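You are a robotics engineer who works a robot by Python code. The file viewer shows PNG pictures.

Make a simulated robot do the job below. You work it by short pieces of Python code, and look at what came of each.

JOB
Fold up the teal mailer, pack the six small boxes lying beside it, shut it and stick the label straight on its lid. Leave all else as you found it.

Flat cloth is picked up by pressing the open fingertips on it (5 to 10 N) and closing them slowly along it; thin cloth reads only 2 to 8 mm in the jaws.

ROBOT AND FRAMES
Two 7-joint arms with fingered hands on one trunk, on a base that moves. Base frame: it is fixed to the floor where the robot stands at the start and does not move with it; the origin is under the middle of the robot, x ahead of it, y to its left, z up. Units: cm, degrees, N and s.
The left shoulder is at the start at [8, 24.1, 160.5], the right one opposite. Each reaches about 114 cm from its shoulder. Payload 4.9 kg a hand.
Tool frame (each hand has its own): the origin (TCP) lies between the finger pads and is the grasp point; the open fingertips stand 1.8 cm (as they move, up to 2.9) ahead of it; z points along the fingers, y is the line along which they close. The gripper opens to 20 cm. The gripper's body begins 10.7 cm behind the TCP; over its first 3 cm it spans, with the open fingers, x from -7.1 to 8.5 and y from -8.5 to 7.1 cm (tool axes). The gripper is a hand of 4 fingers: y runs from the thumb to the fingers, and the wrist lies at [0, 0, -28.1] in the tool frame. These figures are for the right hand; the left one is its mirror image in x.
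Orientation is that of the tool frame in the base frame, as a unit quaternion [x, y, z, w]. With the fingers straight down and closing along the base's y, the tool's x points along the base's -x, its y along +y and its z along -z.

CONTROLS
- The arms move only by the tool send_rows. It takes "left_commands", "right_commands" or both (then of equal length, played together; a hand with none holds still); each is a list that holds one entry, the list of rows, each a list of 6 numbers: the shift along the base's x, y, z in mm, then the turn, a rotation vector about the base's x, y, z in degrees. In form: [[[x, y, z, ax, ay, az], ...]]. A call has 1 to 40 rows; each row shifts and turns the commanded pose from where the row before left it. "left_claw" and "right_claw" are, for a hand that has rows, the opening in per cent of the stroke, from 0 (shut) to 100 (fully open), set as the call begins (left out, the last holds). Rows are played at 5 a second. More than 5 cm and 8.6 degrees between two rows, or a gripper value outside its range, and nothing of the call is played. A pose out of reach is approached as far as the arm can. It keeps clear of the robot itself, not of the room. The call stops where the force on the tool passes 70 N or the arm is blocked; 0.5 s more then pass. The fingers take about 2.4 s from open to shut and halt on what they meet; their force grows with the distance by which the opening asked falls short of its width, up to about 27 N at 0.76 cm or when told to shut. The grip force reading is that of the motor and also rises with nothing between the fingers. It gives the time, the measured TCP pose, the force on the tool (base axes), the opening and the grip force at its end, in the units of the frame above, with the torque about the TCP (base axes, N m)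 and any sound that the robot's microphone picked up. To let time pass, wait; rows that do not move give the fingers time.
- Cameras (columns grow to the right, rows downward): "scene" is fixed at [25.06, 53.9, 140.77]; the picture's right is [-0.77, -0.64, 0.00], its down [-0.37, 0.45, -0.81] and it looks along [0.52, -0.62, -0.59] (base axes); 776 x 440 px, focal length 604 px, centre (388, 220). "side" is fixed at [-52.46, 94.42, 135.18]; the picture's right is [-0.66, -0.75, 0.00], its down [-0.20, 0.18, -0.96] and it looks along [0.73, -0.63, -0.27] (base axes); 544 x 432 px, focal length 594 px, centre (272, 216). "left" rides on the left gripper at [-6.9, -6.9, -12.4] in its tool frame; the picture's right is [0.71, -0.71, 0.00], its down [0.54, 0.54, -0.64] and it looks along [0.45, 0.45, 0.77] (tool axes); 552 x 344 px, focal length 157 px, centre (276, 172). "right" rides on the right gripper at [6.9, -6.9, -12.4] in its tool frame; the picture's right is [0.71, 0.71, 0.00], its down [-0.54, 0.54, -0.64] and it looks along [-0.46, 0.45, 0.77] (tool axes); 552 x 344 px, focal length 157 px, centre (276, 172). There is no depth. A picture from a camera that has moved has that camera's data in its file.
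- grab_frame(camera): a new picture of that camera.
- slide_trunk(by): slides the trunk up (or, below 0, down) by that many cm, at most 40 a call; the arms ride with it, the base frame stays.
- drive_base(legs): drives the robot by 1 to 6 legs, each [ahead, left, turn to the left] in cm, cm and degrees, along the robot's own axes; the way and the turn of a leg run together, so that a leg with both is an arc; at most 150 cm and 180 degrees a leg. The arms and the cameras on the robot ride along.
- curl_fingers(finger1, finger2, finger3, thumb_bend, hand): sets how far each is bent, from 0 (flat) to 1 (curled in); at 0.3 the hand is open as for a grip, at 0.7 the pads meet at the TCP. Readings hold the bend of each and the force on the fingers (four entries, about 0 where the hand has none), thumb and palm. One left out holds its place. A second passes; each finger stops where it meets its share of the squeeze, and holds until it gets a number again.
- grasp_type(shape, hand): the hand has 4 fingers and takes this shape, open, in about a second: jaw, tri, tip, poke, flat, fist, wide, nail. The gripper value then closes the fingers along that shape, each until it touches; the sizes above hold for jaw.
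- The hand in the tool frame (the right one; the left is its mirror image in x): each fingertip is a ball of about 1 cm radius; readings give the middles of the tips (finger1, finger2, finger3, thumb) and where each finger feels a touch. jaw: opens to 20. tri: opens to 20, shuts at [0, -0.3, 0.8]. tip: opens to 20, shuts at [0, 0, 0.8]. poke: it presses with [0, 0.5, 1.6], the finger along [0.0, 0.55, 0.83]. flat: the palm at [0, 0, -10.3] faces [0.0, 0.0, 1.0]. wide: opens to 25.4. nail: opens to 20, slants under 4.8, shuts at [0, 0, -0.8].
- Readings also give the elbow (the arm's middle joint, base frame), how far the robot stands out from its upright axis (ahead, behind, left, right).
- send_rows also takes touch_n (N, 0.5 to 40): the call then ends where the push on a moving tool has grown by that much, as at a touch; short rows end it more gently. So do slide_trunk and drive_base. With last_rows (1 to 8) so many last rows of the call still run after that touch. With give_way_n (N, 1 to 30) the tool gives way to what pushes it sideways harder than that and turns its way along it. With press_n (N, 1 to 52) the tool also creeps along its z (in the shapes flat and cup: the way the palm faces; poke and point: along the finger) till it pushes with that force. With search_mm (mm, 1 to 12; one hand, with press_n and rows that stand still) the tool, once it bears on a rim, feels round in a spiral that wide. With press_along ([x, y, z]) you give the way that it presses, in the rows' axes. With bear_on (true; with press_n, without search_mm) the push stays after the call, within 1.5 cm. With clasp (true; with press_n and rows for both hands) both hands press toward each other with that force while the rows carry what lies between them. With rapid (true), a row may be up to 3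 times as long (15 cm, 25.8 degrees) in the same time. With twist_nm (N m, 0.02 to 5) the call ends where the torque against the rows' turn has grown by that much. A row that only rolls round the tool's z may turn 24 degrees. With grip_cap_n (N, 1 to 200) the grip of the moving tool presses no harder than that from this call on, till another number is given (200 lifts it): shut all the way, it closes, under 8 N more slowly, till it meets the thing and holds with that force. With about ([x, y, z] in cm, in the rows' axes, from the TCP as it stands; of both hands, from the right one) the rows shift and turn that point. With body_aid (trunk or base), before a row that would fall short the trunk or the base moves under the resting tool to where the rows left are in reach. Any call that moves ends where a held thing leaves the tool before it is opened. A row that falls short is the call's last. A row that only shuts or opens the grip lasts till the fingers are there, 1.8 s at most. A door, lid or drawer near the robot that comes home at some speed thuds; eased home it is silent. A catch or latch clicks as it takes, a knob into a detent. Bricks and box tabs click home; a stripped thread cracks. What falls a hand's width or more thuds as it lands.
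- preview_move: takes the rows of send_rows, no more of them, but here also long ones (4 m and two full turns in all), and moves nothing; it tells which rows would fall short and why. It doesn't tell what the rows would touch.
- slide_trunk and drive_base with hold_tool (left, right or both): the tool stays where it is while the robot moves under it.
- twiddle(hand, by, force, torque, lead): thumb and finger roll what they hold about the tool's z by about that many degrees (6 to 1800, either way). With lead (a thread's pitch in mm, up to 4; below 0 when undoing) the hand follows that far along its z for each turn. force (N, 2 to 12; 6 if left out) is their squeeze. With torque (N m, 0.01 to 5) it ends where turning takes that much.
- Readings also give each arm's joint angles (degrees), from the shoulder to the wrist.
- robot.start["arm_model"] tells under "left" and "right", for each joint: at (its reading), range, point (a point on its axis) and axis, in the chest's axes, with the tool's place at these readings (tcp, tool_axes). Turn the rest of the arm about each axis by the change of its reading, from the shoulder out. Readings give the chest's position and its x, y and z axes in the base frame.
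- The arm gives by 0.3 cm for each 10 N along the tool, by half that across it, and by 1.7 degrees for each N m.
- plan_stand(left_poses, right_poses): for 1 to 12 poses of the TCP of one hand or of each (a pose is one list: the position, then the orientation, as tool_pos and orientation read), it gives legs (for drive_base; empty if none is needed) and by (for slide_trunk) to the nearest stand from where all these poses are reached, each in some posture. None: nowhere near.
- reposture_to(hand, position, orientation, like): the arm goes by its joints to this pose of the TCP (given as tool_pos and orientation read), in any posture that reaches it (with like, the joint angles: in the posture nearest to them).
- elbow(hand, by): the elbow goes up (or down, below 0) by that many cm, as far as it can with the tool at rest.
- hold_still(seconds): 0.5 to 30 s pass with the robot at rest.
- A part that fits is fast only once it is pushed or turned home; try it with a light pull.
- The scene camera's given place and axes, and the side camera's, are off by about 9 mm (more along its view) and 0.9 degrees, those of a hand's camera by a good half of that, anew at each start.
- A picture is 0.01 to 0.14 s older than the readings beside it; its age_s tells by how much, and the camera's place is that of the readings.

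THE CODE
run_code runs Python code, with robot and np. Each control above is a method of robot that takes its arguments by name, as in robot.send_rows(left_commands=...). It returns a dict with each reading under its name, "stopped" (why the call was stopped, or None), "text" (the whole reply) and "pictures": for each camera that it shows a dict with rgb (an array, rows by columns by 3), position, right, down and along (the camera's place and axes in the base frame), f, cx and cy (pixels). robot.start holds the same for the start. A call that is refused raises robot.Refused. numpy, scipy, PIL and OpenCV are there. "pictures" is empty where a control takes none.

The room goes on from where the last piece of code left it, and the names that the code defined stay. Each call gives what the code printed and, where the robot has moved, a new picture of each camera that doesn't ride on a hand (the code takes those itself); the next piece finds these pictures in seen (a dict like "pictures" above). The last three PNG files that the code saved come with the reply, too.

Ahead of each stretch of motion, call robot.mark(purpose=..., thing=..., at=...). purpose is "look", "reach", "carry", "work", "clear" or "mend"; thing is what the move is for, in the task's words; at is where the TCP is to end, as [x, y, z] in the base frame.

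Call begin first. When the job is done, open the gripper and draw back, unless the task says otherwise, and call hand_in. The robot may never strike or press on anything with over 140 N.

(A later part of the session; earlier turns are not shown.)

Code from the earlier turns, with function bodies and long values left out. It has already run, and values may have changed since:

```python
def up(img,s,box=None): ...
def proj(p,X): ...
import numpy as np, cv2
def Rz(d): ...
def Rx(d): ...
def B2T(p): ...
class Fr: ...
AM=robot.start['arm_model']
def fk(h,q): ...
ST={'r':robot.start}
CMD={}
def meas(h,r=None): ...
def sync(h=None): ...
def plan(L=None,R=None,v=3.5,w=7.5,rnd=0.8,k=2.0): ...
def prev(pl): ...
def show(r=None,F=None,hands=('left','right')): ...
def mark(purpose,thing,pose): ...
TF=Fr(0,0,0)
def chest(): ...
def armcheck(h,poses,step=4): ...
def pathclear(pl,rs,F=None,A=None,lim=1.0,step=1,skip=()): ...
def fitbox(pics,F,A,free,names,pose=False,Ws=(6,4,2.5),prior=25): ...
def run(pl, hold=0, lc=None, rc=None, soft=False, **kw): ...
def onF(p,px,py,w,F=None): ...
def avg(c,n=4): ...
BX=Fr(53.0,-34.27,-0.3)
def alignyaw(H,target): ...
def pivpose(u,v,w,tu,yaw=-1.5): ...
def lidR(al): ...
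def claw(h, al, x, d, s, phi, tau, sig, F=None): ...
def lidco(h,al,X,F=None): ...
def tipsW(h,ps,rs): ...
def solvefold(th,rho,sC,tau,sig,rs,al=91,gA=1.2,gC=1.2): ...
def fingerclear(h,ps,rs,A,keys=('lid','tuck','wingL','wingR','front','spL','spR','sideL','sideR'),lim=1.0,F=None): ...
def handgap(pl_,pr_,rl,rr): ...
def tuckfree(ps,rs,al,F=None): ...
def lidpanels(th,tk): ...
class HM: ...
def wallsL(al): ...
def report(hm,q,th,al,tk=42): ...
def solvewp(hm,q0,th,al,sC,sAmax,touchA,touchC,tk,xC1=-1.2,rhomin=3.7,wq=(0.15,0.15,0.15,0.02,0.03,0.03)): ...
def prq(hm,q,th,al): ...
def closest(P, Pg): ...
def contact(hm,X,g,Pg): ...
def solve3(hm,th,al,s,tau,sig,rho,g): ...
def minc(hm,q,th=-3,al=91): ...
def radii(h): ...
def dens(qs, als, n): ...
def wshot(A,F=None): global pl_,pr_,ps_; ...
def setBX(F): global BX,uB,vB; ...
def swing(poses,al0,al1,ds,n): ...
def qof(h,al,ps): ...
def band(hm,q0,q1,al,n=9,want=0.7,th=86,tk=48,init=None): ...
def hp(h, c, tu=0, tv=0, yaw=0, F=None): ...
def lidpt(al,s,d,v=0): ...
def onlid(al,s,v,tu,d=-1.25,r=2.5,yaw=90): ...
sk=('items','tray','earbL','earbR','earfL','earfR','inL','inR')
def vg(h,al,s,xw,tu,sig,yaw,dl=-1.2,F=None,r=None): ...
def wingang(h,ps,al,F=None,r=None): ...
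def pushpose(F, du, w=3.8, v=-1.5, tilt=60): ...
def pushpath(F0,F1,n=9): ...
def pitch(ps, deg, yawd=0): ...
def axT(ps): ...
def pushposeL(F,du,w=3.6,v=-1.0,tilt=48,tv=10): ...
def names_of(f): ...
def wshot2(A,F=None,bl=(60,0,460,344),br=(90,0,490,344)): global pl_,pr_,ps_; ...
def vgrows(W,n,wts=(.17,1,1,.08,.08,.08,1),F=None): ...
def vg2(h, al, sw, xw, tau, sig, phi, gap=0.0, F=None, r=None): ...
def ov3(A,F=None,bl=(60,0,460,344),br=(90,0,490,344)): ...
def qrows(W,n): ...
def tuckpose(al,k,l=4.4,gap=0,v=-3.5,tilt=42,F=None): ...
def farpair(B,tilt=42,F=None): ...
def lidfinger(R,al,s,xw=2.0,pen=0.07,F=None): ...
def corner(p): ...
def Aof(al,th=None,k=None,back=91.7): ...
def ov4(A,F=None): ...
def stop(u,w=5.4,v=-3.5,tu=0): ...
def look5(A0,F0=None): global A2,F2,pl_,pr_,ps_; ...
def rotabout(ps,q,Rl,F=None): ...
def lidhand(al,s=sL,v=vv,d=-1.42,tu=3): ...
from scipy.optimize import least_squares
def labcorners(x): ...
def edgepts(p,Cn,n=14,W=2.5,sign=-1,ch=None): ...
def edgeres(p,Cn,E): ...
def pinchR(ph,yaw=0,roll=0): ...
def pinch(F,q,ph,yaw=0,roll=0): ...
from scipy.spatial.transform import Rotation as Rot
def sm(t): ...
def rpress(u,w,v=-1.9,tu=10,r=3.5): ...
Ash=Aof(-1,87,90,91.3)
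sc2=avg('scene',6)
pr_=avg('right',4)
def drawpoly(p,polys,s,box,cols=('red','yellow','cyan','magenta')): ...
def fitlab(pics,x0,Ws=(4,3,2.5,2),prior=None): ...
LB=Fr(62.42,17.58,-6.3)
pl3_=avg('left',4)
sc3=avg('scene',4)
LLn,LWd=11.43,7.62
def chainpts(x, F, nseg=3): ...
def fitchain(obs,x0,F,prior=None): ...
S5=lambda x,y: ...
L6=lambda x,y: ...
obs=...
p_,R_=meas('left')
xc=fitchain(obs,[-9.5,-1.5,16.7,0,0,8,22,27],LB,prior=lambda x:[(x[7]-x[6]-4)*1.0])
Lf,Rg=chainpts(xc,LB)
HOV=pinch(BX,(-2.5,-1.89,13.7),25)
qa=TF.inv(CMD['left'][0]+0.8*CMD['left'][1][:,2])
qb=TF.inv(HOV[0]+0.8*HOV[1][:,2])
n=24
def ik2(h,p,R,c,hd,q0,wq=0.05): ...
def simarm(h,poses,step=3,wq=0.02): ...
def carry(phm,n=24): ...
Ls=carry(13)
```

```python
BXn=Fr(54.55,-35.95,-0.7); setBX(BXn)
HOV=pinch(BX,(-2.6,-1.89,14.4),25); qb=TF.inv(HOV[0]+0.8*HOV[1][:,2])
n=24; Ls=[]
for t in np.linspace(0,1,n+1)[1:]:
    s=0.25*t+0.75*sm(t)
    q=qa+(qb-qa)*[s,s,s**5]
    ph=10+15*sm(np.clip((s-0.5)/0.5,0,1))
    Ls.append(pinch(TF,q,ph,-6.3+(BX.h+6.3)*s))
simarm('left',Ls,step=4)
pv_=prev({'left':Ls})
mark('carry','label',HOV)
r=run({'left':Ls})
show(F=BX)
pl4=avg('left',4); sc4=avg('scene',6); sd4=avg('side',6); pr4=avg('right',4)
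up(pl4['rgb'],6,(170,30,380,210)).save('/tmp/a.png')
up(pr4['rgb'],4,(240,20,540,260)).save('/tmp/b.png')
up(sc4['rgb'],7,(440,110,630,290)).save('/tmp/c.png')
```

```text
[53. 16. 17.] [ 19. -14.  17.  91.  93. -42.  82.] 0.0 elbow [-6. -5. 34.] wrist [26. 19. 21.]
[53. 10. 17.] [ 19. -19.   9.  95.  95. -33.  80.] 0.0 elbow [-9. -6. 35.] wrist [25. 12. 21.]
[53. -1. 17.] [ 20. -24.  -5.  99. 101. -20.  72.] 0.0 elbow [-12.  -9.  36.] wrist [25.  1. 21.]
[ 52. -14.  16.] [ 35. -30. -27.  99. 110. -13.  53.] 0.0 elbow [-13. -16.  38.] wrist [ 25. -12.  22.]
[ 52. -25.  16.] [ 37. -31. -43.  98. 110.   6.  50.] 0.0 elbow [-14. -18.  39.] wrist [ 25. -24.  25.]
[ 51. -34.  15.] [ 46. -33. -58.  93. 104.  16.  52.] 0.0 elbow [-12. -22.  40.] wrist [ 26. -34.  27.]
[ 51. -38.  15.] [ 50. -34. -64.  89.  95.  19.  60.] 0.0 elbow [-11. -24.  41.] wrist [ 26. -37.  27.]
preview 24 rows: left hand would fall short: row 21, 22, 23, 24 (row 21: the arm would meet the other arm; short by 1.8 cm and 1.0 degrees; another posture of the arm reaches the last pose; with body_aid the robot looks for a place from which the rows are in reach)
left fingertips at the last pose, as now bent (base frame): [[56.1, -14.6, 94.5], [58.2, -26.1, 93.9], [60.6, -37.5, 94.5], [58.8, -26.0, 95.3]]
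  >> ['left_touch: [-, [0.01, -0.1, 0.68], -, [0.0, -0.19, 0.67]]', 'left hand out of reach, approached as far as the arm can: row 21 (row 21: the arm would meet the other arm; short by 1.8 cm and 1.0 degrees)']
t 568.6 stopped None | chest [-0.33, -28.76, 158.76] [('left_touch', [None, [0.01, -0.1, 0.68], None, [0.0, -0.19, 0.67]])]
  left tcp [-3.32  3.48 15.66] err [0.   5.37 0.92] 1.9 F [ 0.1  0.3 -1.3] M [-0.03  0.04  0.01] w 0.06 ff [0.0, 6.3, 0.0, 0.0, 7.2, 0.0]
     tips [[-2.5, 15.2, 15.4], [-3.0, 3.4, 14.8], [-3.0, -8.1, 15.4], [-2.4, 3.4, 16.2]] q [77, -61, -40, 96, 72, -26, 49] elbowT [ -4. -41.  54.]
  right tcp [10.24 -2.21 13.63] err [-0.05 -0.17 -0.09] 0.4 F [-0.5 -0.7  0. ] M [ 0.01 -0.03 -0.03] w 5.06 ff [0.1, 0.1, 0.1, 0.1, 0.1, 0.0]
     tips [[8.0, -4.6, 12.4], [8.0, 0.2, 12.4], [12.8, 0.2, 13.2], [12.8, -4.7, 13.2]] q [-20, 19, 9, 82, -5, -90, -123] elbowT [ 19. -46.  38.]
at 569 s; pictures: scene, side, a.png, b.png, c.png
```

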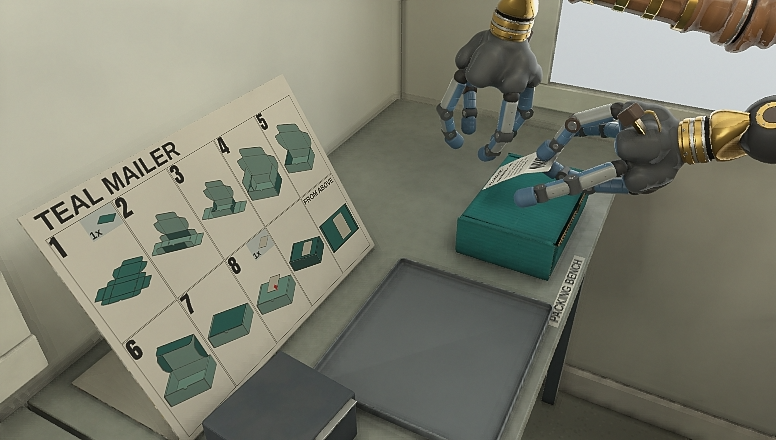

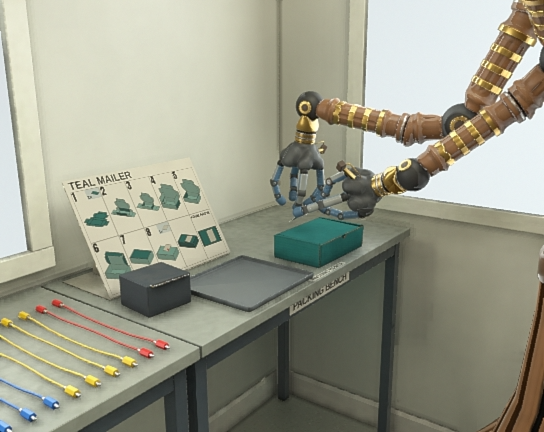

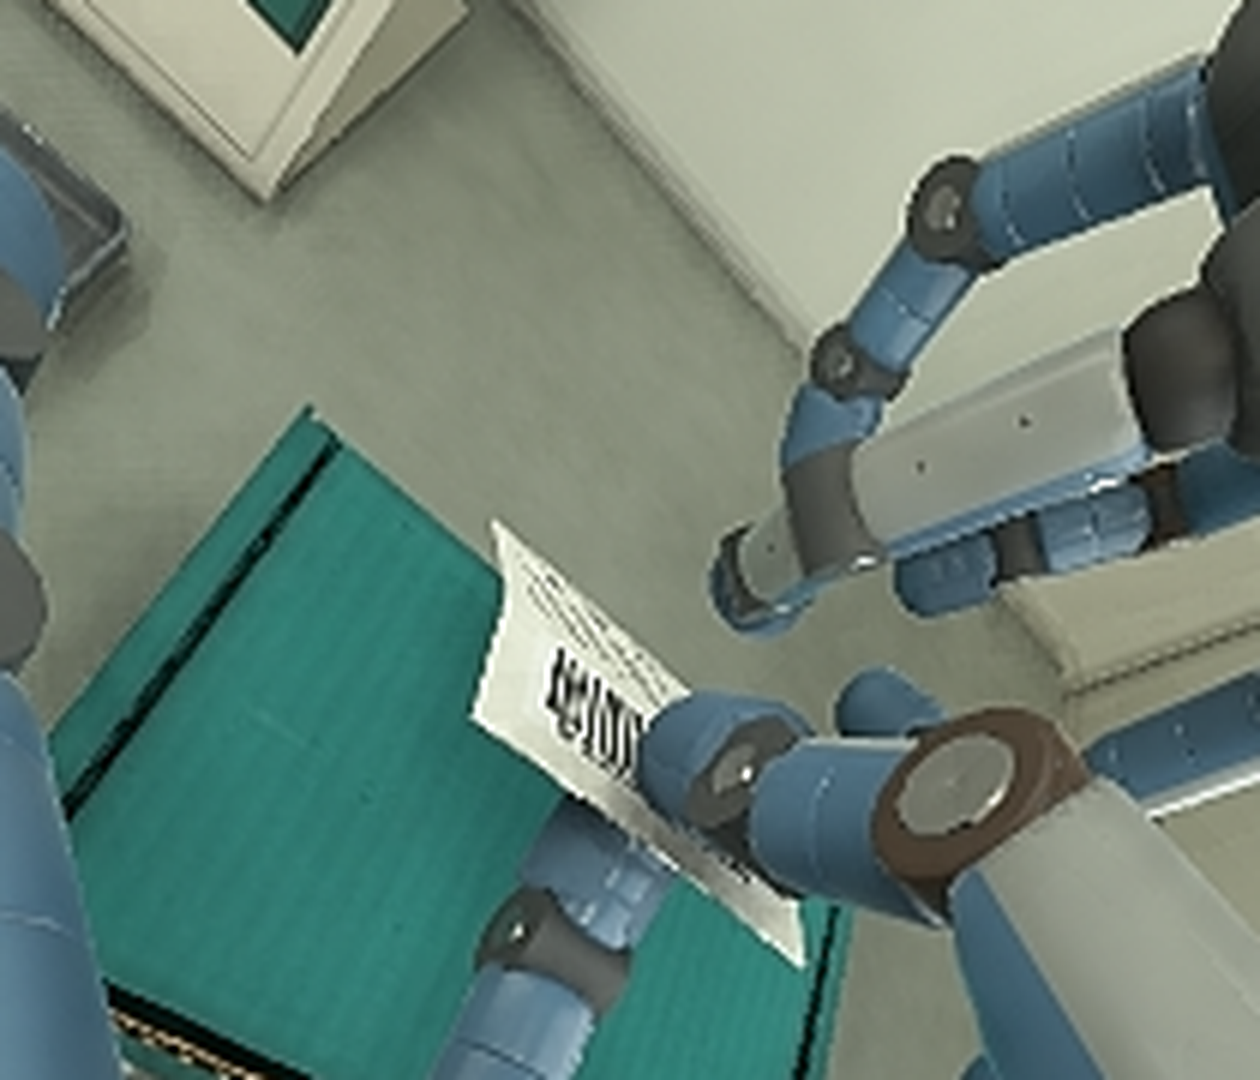

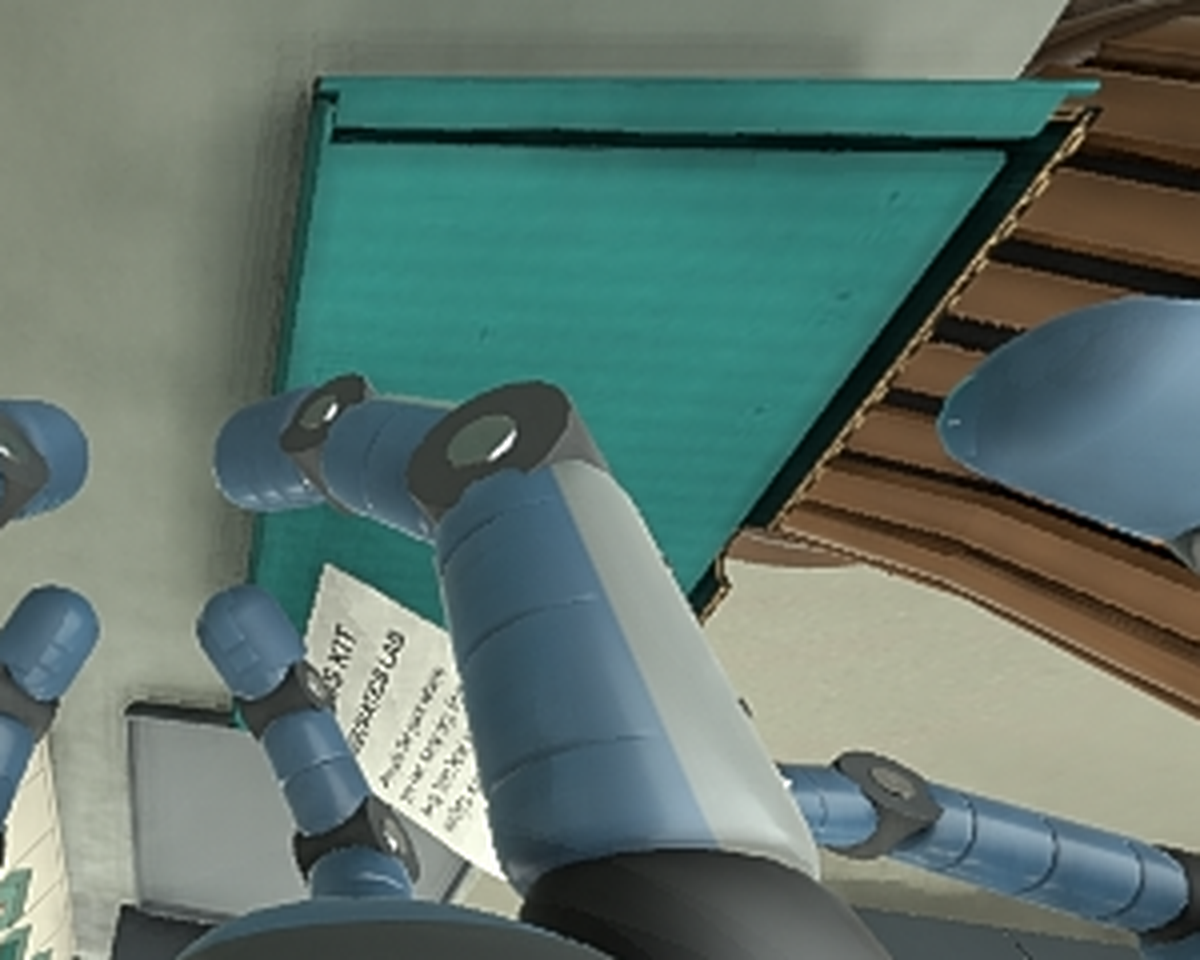

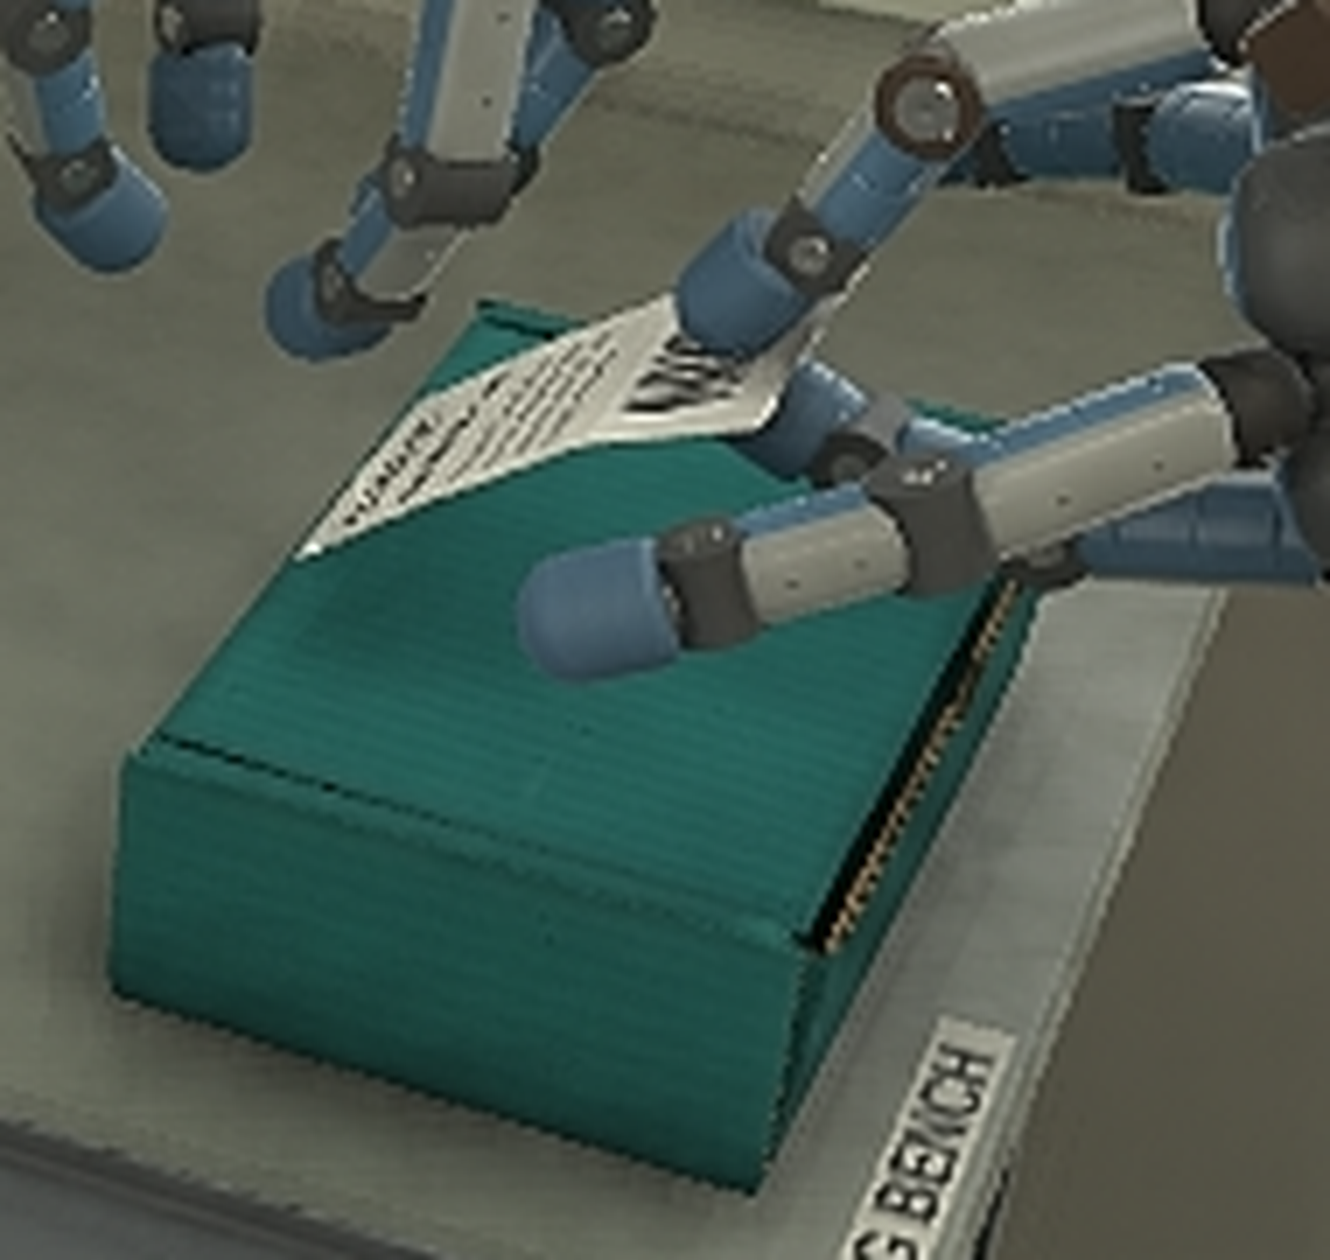

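```python
sync('left')
def selfmotion(h,pose,q0,sgn,steps=40,dq=3):
    c,hd=chest(); out=[]; q=np.array(q0,float); Rc=Rz(hd); pc=Rc.T@(pose[0]-c); Rl=Rc.T@pose[1]
    def e(q):
        pp,RR,pts=fk(h,q); return np.r_[pp-pc,30*Rot.from_matrix(RR@Rl.T).as_rotvec()]
    prevn=None
    for k in range(steps):
        for _ in range(4):
            J=np.array([(e(q+0.01*np.eye(7)[i])-e(q))/0.01 for i in range(7)]).T
            q=q-np.linalg.pinv(J,rcond=1e-4)@e(q)
        nv=np.linalg.svd(J)[2][-1]
        if prevn is None:
            if (fk(h,q+nv)[2][3][2]-fk(h,q)[2][3][2])*sgn<0: nv=-nv
        elif nv@prevn<0: nv=-nv
        prevn=nv; out.append((q.copy(),B2T(Rc@fk(h,q)[2][3]+c))); q=q+dq*nv
    return out
qL=ST['r']['left_joint angles']
for nm1,ps1 in (('now',CMD['left']),('pitch 18',pinch(BX,(-2.6,3.5,15.4),18)),('pitch 12',pinch(BX,(-2.6,3.5,15.4),12))):
    print(nm1)
    for q,el in selfmotion('left',ps1,qL,-1,steps=60,dq=4)[::6]: print(q.round(0),el.round(0))
print(prev({'left':plan(L=[HOV])['left']}))
```

```text
now
[ 78. -61. -40.  96.  72. -25.  49.] [ -4. -41.  54.]
[ 67. -52. -47.  96.  70. -13.  63.] [ -9. -36.  49.]
[ 61. -48. -49.  96.  59.  -7.  80.] [-11. -33.  47.]
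[ 59. -46. -50.  96.  43.  -4.  98.] [-11. -31.  46.]
[ 58. -45. -51.  96.  27.  -4. 116.] [-12. -31.  45.]
[ 57. -44. -51.  96.  10.  -3. 133.] [-12. -30.  45.]
[ 56. -43. -51.  96.  -6.  -3. 150.] [-12. -29.  44.]
[ 55. -42. -52.  96. -23.  -3. 168.] [-12. -29.  44.]
[ 54. -41. -52.  96. -39.  -4. 185.] [-12. -28.  44.]
[ 52. -40. -53.  96. -55.  -6. 203.] [-12. -27.  43.]
pitch 18
[ 74. -57. -41.  92.  90. -26.  36.] [ -6. -39.  52.]
[ 65. -49. -47.  92. 105. -14.  32.] [-10. -34.  48.]
[ 59. -45. -49.  92. 123.  -8.  19.] [-11. -31.  45.]
[ 57. -43. -50.  92. 141.  -6.   4.] [-12. -30.  44.]
[ 55. -42. -51.  92. 159.  -5. -12.] [-12. -29.  44.]
[ 54. -41. -51.  92. 176.  -5. -29.] [-12. -28.  43.]
[ 52. -40. -51.  92. 194.  -5. -45.] [-12. -27.  43.]
[ 51. -39. -52.  92. 211.  -6. -61.] [-12. -26.  42.]
[ 49. -37. -52.  92. 229.  -7. -77.] [-12. -25.  41.]
[ 45. -34. -53.  92. 247. -11. -91.] [-12. -22.  40.]
pitch 12
[ 71. -52. -42.  87. 109. -28.  23.] [ -7. -36.  49.]
[ 63. -46. -46.  87. 126. -20.  14.] [-10. -32.  46.]
[ 58. -42. -49.  87. 144. -16.   0.] [-11. -29.  44.]
[ 54. -39. -50.  87. 163. -14. -14.] [-12. -27.  43.]
[ 50. -37. -51.  87. 181. -14. -29.] [-12. -25.  41.]
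[ 47. -34. -52.  87. 199. -14. -44.] [-12. -23.  40.]
[ 42. -31. -53.  87. 217. -17. -59.] [-12. -20.  39.]
[ 35. -26. -53.  87. 235. -21. -72.] [-11. -17.  38.]
[ 24. -20. -51.  87. 251. -28. -80.] [-10. -12.  36.]
[  7. -15. -43.  87. 262. -36. -84.] [-7. -8. 35.]
preview 3 rows: left hand would fall short: row 1, 2, 3 (row 1: the arm would meet the other arm; short by 1.1 cm and 0.0 degrees; another posture of the arm reaches the last pose; with body_aid the robot looks for a place from which the rows are in reach)
left fingertips at the last pose, as now bent (base frame): [[56.1, -14.7, 94.4], [58.3, -26.2, 93.8], [60.8, -37.5, 94.4], [58.9, -26.1, 95.1]]
None
at 569 s; pictures: scene, side
```

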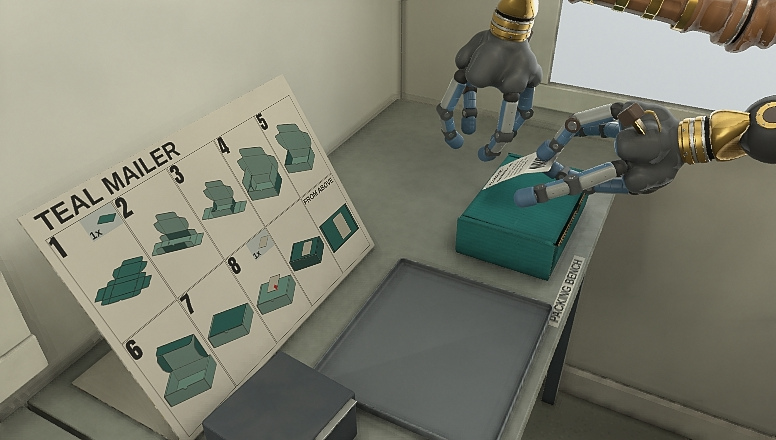

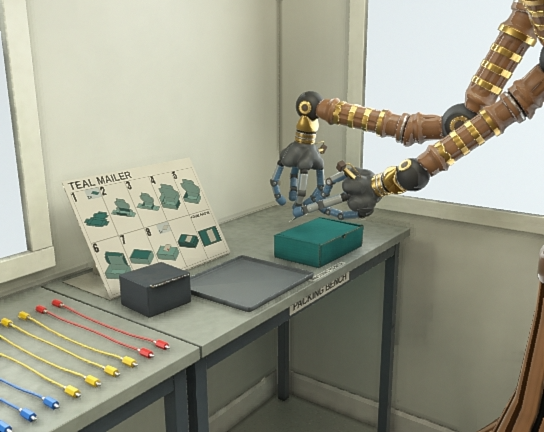

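```python
def segd(p1,p2,q1,q2):
    ts=np.linspace(0,1,21); A_=p1+ts[:,None]*(p2-p1); B_=q1+ts[:,None]*(q2-q1); D=np.linalg.norm(A_[:,None]-B_[None],axis=2); i,j=np.unravel_index(D.argmin(),D.shape); return round(D.min(),1),ts[i].round(2),ts[j].round(2)
def armpts(h,q):
    c,hd=chest(); return np.array([B2T(x) for x in fk(h,q)[2]@Rz(hd).T+c])
qR=ST['r']['right_joint angles']
PLa,PRa=armpts('left',qL),armpts('right',qR)
print(PLa.round(0).tolist(),PRa.round(0).tolist())
print('Lfore-Rupper',segd(PLa[3],PLa[5],PRa[1],PRa[3]),'Lfore-Rfore',segd(PLa[3],PLa[5],PRa[3],PRa[5]))
def rpress(u,w,v=-1.9,tu=10,r=3.5,tv=0,yaw=90): return hp('right',[u+0.707*r*np.cos(np.radians(tu)),v,w+0.707*r*np.sin(np.radians(tu))],tu,tv,yaw)
FIN=pinch(BX,(-2.95,-1.89,10.3),32)
for nm1,Lw_,Rw_ in (('zero rows',[HOV],[CMD['right']]),
                    ('pitch32',[pinch(BX,(-1.9,-1.89,15.2),32)],[CMD['right']]),
                    ('pitch32 fin',[pinch(BX,(-1.9,-1.89,15.2),32),FIN],[CMD['right'],rpress(4.6,8)]),
                    ('pitch38 fin',[pinch(BX,(-1.2,-1.89,15.5),38),pinch(BX,(-2.9,-1.89,10.1),38)],[CMD['right'],rpress(4.6,8)]),
                    ('tv',[HOV,FIN],[rpress(8,13,tv=-15),rpress(4.6,9,tv=-15)])):
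    print('==',nm1); prev(plan(L=Lw_,R=Rw_,v=1.2,w=3))
```

```text
[[1.0, -4.0, 90.0], [1.0, -4.0, 79.0], [-1.0, -15.0, 72.0], [-4.0, -41.0, 54.0], [5.0, -40.0, 44.0], [25.0, -32.0, 27.0], [32.0, -32.0, 24.0]] [[1.0, -52.0, 90.0], [1.0, -52.0, 79.0], [6.0, -50.0, 66.0], [19.0, -46.0, 38.0], [33.0, -43.0, 36.0], [60.0, -38.0, 42.0], [61.0, -38.0, 35.0]]
Lfore-Rupper (np.float64(12.0), np.float64(0.65), np.float64(1.0)) Lfore-Rfore (np.float64(12.0), np.float64(0.65), np.float64(0.0))
== zero rows
preview 7 rows: left hand would fall short: row 2, 3, 4, 5, 6, 7 (row 2: the arm would meet the other arm; short by 0.8 cm and 0.0 degrees; another posture of the arm reaches the last pose; with body_aid the robot looks for a place from which the rows are in reach)
left fingertips at the last pose, as now bent (base frame): [[56.1, -14.7, 94.4], [58.3, -26.2, 93.8], [60.8, -37.5, 94.3], [58.9, -26.1, 95.1]]
right fingertips at the last pose, as now bent (base frame): [[69.5, -26.7, 92.4], [68.7, -21.9, 92.4], [73.4, -20.9, 93.3], [74.3, -25.8, 93.3]]
== pitch32
preview 7 rows: left hand would fall short: row 2, 3, 4, 5, 6, 7 (row 2: the arm would meet the other arm; short by 0.8 cm and 1.0 degrees; another posture of the arm reaches the last pose; with body_aid the robot looks for a place from which the rows are in reach)
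left fingertips at the last pose, as now bent (base frame): [[56.8, -14.6, 95.2], [58.9, -26.1, 94.6], [61.5, -37.4, 95.1], [59.7, -25.9, 95.9]]
right fingertips at the last pose, as now bent (base frame): [[69.5, -26.7, 92.4], [68.7, -21.9, 92.4], [73.4, -20.9, 93.3], [74.3, -25.8, 93.3]]
== pitch32 fin
preview 11 rows: left hand would fall short: row 1, 2, 3, 4, 5 (row 1: the arm would meet the other arm; short by 0.3 cm and 1.0 degrees; another posture of the arm reaches the last pose; with body_aid the robot looks for a place from which the rows are in reach)
left fingertips at the last pose, as now bent (base frame): [[55.8, -14.8, 90.3], [57.9, -26.3, 89.7], [60.5, -37.6, 90.3], [58.7, -26.1, 91.0]]
right fingertips at the last pose, as now bent (base frame): [[66.2, -27.3, 87.9], [65.3, -22.5, 87.9], [70.0, -21.5, 88.8], [70.9, -26.3, 88.8]]
== pitch38 fin
preview 12 rows: left hand would fall short: row 1, 2 (row 1: the arm would meet the other arm; short by 0.3 cm and 1.0 degrees; another posture of the arm reaches the last pose; with body_aid the robot looks for a place from which the rows are in reach)
left fingertips at the last pose, as now bent (base frame): [[55.9, -14.8, 90.1], [57.9, -26.3, 89.6], [60.5, -37.6, 90.1], [58.8, -26.1, 90.8]]
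right fingertips at the last pose, as now bent (base frame): [[66.2, -27.2, 87.9], [65.3, -22.4, 87.9], [70.0, -21.4, 88.8], [71.0, -26.3, 88.8]]
== tv
preview 11 rows: left hand would fall short: row 2, 3, 4, 5, 6, 7 (row 2: the arm would meet the other arm; short by 0.6 cm and 0.0 degrees; another posture of the arm reaches the last pose; with body_aid the robot looks for a place from which the rows are in reach)
left fingertips at the last pose, as now bent (base frame): [[55.8, -14.8, 90.3], [57.9, -26.3, 89.7], [60.5, -37.6, 90.3], [58.7, -26.1, 91.0]]
right fingertips at the last pose, as now bent (base frame): [[66.1, -27.0, 88.3], [65.3, -22.4, 89.6], [70.0, -21.6, 90.4], [71.0, -26.3, 89.2]]
at 569 s; pictures: scene, side
```

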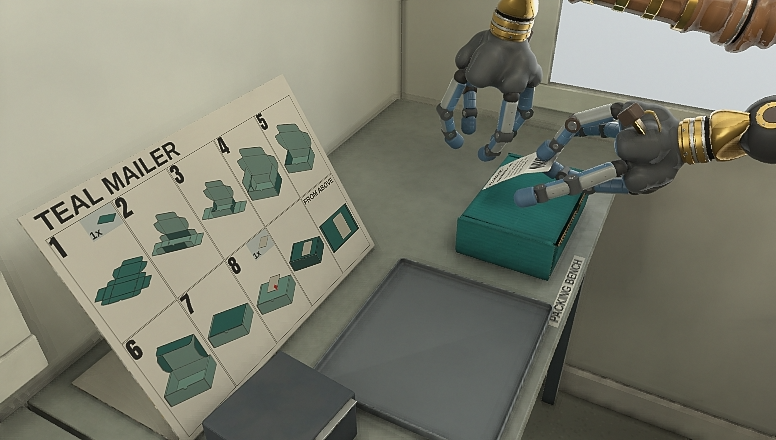

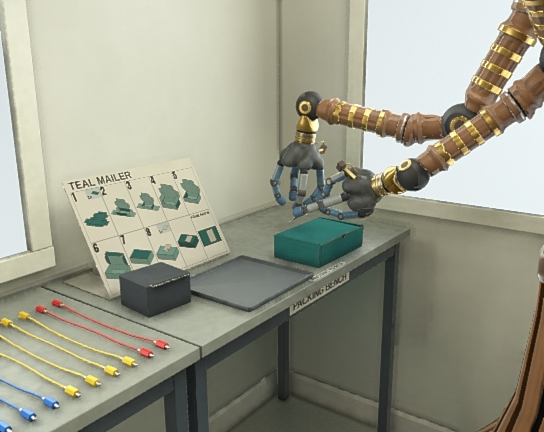

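```python
c,hd=chest()
for sg in (1,-1):
    o_=selfmotion('right',meas('right'),qR,sg,steps=14,dq=4)
    print(sg,[(q.round(0).tolist(),el.round(0).tolist()) for q,el in o_[::4]])
cands=[x for sg in (1,-1) for x in selfmotion('right',meas('right'),qR,sg,steps=20,dq=2)]
qN,elN=min(cands,key=lambda x:abs(x[1][1]+56.5)); print(qN.round(1),elN)
p0=fk('right',np.array(qR))[0]
print([ (fk('right',np.array(qR)+t*(qN-qR))[0]-p0).round(2).tolist() for t in (0.25,0.5,0.75,1)])
PRb=armpts('right',qN); print(segd(PLa[3],PLa[5],PRb[1],PRb[3]),segd(PLa[3],PLa[5],PRb[3],PRb[5]))
```

```text
1 [([-20.0, 19.0, 9.0, 81.0, -5.0, -90.0, -123.0], [19.0, -46.0, 38.0]), ([-29.0, 20.0, 21.0, 81.0, -9.0, -90.0, -127.0], [19.0, -44.0, 38.0]), ([-37.0, 22.0, 34.0, 81.0, -13.0, -89.0, -130.0], [18.0, -42.0, 39.0]), ([-45.0, 24.0, 46.0, 81.0, -17.0, -88.0, -134.0], [18.0, -39.0, 39.0])]
-1 [([-20.0, 19.0, 9.0, 81.0, -5.0, -90.0, -123.0], [19.0, -46.0, 38.0]), ([-11.0, 19.0, -3.0, 81.0, -1.0, -90.0, -120.0], [20.0, -48.0, 38.0]), ([-2.0, 19.0, -15.0, 81.0, 2.0, -90.0, -117.0], [20.0, -50.0, 38.0]), ([7.0, 21.0, -28.0, 81.0, 6.0, -90.0, -113.0], [21.0, -52.0, 38.0])]
[   1.7   19.8  -20.    81.2    3.5  -90.1 -115.7] [ 20.34210863 -50.99837169  38.1458381 ]
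[[0.39, 0.14, 0.29], [0.52, 0.17, 0.31], [0.37, 0.09, 0.07], [-0.06, -0.09, -0.44]]
(np.float64(16.7), np.float64(0.5), np.float64(0.85)) (np.float64(17.0), np.float64(0.65), np.float64(0.0))
at 569 s; pictures: none, as the robot has not moved
```

```python
cands=selfmotion('right',meas('right'),qR,-1,steps=45,dq=2)
qN,elN=min(cands,key=lambda x:abs(x[1][1]+55.5)); print(qN.round(1),elN)
dev=[(fk('right',np.array(qR)+t*(qN-qR))[0]-p0).round(2) for t in (0.25,0.5,0.75,1)]; print(dev)
PRb=armpts('right',qN); print(segd(PLa[3],PLa[5],PRb[1],PRb[3]),segd(PLa[3],PLa[5],PRb[3],PRb[5]))
assert min(d[0] for d in dev)>-0.5 and min(d[2] for d in dev)>-1 and max(np.abs(d).max() for d in dev)<4
mark('mend','label',CMD['right'])
r=robot.reposture_to(hand='right',position=[float(x) for x in CMD['right'][0]],orientation=[float(x) for x in Rot.from_matrix(CMD['right'][1]).as_quat()],like=[float(x) for x in qN]); ST['r']=r
show(F=BX)
sync('right'); sync('left')
for nm1,Lw_ in (('hov',[HOV]),('hov+fin',[HOV,FIN]),('p30',[pinch(BX,(-2.1,-1.89,14.5),30),FIN])):
    print('==',nm1); prev(plan(L=Lw_,v=1.2,w=3))
```

```text
[  18.2   23.7  -44.4   81.2   12.   -89.1 -108. ] [ 22.06782633 -55.57989558  39.15430633]
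[array([1.44, 0.97, 1.39]), array([1.96, 1.28, 1.84]), array([1.48, 0.93, 1.24]), array([-0.06, -0.09, -0.44])]
(np.float64(20.1), np.float64(0.2), np.float64(0.55)) (np.float64(21.8), np.float64(0.65), np.float64(0.05))
t 571.9 stopped None | chest [-0.3, -28.8, 158.71] [('left_touch', [None, [-0.04, -0.19, 0.68], None, [0.08, -0.14, 0.68]])]
  left tcp [-3.34  3.47 15.66] err [-0.01 -0.01  0.  ] 0.0 F [-0.4 -0.6 -0.2] M [ 0.03 -0.02  0.  ] w 0.06 ff [0.0, 6.3, 0.1, 0.0, 7.2, 0.1]
     tips [[-2.6, 15.2, 15.4], [-3.0, 3.4, 14.8], [-3.0, -8.1, 15.4], [-2.4, 3.4, 16.2]] q [77, -61, -40, 96, 72, -26, 50] elbowT [ -4. -41.  54.]
  right tcp [10.45 -2.14 13.72] err [ 0.16 -0.1   0.  ] 0.2 F [ 0.1 -0.5 -0.2] M [-0.02 -0.02  0.  ] w 5.06 ff [0.0, 0.0, 0.0, 0.1, 0.1, 0.0]
     tips [[8.2, -4.6, 12.5], [8.2, 0.2, 12.5], [13.0, 0.3, 13.3], [13.0, -4.6, 13.3]] q [17, 24, -43, 82, 12, -90, -108] elbowT [ 22. -55.  39.]
== hov
preview 7 rows: every row is in reach
left fingertips at the last pose, as now bent (base frame): [[56.2, -14.7, 94.4], [58.3, -26.2, 93.8], [60.8, -37.5, 94.3], [59.0, -26.0, 95.1]]
== hov+fin
preview 10 rows: every row is in reach
left fingertips at the last pose, as now bent (base frame): [[55.8, -14.8, 90.3], [57.9, -26.3, 89.7], [60.5, -37.6, 90.3], [58.7, -26.1, 91.0]]
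== p30
preview 10 rows: every row is in reach
left fingertips at the last pose, as now bent (base frame): [[55.8, -14.7, 90.3], [57.9, -26.3, 89.7], [60.5, -37.6, 90.3], [58.7, -26.1, 91.0]]
at 572 s; pictures: scene, side
```

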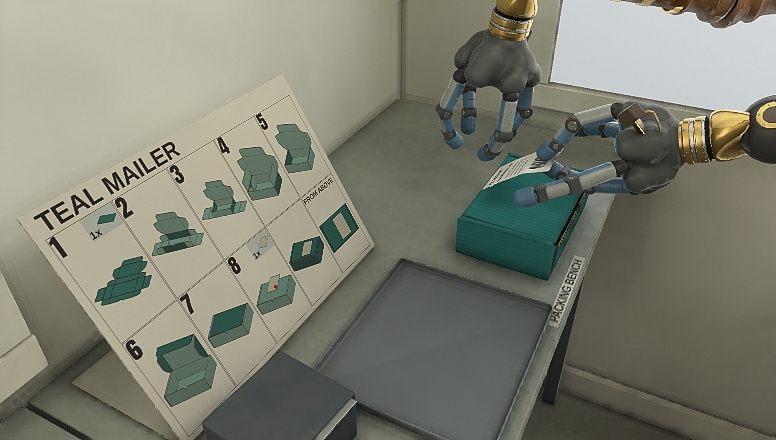

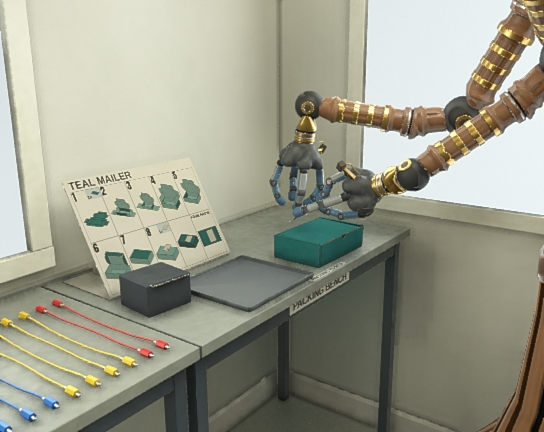

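```python
S7=lambda x,y:np.array([440+x/7,110+y/7]); L6=lambda x,y:np.array([170+x/6,30+y/6]); R4=lambda x,y:np.array([240+x/4,20+y/4])
obs=[(sc4,'L',3,S7(293,562),0.6),(sc4,'R',3,S7(432,396),0.6),(sc4,'L',0,S7(762,429),0.6),(sc4,'L',1,S7(600,443),0.3),
     (pl4,'L',0,L6(470,715),1),(pl4,'R',0,L6(803,968),1),(pl4,'L',3,L6(492,518),1),(pr4,'R',3,R4(327,564),1)]
xc=fitchain(obs,[-4.2,3.5,16,0,0,22,36,40],BX,prior=lambda x:[(x[7]-x[6]-3.5)*1.0])
Lf,Rg=chainpts(xc,BX); p_,R_=meas('left'); print((((Lf+Rg)/2-p_)@R_).round(2)); print(BX.inv(Lf).round(2),BX.inv(Rg).round(2))
print('pinch',BX.inv(p_+0.8*R_[:,2]),Rot.from_matrix(BX.R.T@R_@pinchR(25).T).as_rotvec(degrees=True))
print('left cam box: backleft outer',onF(pl4,*L6(309,403),6.8,BX),'lid BL',onF(pl4,*L6(345,442),6.72,BX),'lid left edge',onF(pl4,*L6(68,825),6.5,BX),'lid right edge',onF(pl4,*L6(830,910),6.62,BX),onF(pl4,*L6(795,1075),6.52,BX),'hinge',onF(pl4,*L6(497,575),6.72,BX),'lid front',onF(pl4,*L6(108,980),6.45,BX),onF(pl4,*L6(312,1078),6.45,BX))
print('right cam: lid BR',onF(pr4,*R4(333,143),6.72,BX),'FR',onF(pr4,*R4(1005,154),6.45,BX),'front',onF(pr4,*R4(690,595),6.45,BX))
print('scene: lid BL',onF(sc4,*S7(160,735),6.72,BX),'FL',onF(sc4,*S7(812,935),6.45,BX),'BR',onF(sc4,*S7(482,318),6.72,BX))
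```

```text
[-3.94  3.54 16.07 -1.01 -0.43 16.94 38.97 42.48] [ 0.4 -0.9 -0.8 -0.  -0.3 -1.1 -0.9 -1.  -1.  -0.1  0.6  0.8 -0.8 -0.1
 -0.4 -0.7  0. ]
[[-6.000e-02 -1.400e-01 -7.200e-01]
 [-4.000e-02 -5.600e-01  3.060e+00]
 [-1.000e-02  4.700e-01  6.730e+00]
 [ 2.000e-02  1.720e+00  1.033e+01]]
[[-3.88  7.35 16.05]
 [-0.23  7.28 14.94]
 [ 2.73  7.21 12.54]
 [ 5.54  7.14  9.97]] [[-4.01 -0.27 16.1 ]
 [-0.37 -0.34 14.99]
 [ 2.59 -0.41 12.6 ]
 [ 5.4  -0.48 10.02]]
pinch [-2.60158237  3.46320371 15.34377761] [ 0.13719506 -1.71774884 -0.90199158]
left cam box: backleft outer [ 7.65448447 11.70007498  6.8       ] lid BL [ 7.50295329 10.52530531  6.72      ] lid left edge [-4.82182527 10.4980291   6.5       ] lid right edge [  5.4608137  -10.34184217   6.62      ] [ -0.72830204 -10.35946427   6.52      ] hinge [7.36774277 5.45543911 6.72      ] lid front [-7.1138215   8.37872697  6.45      ] [-7.13875689  3.88208458  6.45      ]
right cam: lid BR [  6.87848108 -10.38389439   6.72      ] FR [ -7.3170382  -10.32603757   6.45      ] front [-7.3796514   1.92828093  6.45      ]
scene: lid BL [ 7.10687268 10.6718794   6.72      ] FL [-7.41559996 10.76595857  6.45      ] BR [  7.07307671 -10.53008517   6.72      ]
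at 572 s; pictures: none, as the robot has not moved
```

```python
HOV=pinch(BX,(-2.35,-1.89,13.3),25)
pl=plan(L=[HOV],v=1.3,w=3)
mark('carry','label',HOV)
r=run(pl)
show(F=BX,hands=('left',))
def lookL():
    global pl4,sc4,pr4
    pl4=avg('left',4); sc4=avg('scene',6); pr4=avg('right',4)
    T_=np.array([BX.p(np.array([u_,-1.89+v_,6.72-0.27*(7-u_)/14.3])) for u_,v_ in ((5.6,3.81),(5.6,-3.81),(-5.83,-3.81),(-5.83,3.81))])
    drawpoly(pl4,[T_],6,(170,30,380,210)).save('/tmp/a.png')
    drawpoly(pr4,[T_],4,(240,20,540,260)).save('/tmp/b.png')
    drawpoly(sc4,[T_],7,(440,110,630,290)).save('/tmp/c.png')
    p_,R_=meas('left'); print('pinch',BX.inv(p_+0.8*R_[:,2]).round(2),Rot.from_matrix(BX.R.T@R_@pinchR(25).T).as_rotvec(degrees=True).round(2))
lookL()
```

```text
>> ['left_touch: [-, [0.0, -0.04, 0.66], -, [-0.07, -0.15, 0.67]]']
t 573.7 stopped None | chest [-0.38, -28.72, 158.74] [('left_touch', [None, [0.0, -0.04, 0.66], None, [-0.07, -0.15, 0.67]])]
  left tcp [-3.03 -1.88 13.57] err [ 0.05  0.01 -0.07] 0.3 F [-0.2 -0.6 -0.8] M [ 0.02  0.03 -0.04] w 0.06 ff [0.2, 6.5, 0.1, 0.0, 7.2, 0.1]
     tips [[-2.5, 9.9, 13.2], [-2.7, -1.9, 12.7], [-2.5, -13.5, 13.3], [-2.1, -1.9, 14.0]] q [77, -60, -44, 88, 89, -19, 32] elbowT [ -4. -41.  54.]
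pinch [-2.3  -1.88 13.23] [ 0.03 -0.1   0.27]
at 574 s; pictures: scene, side, a.png, b.png, c.png
```

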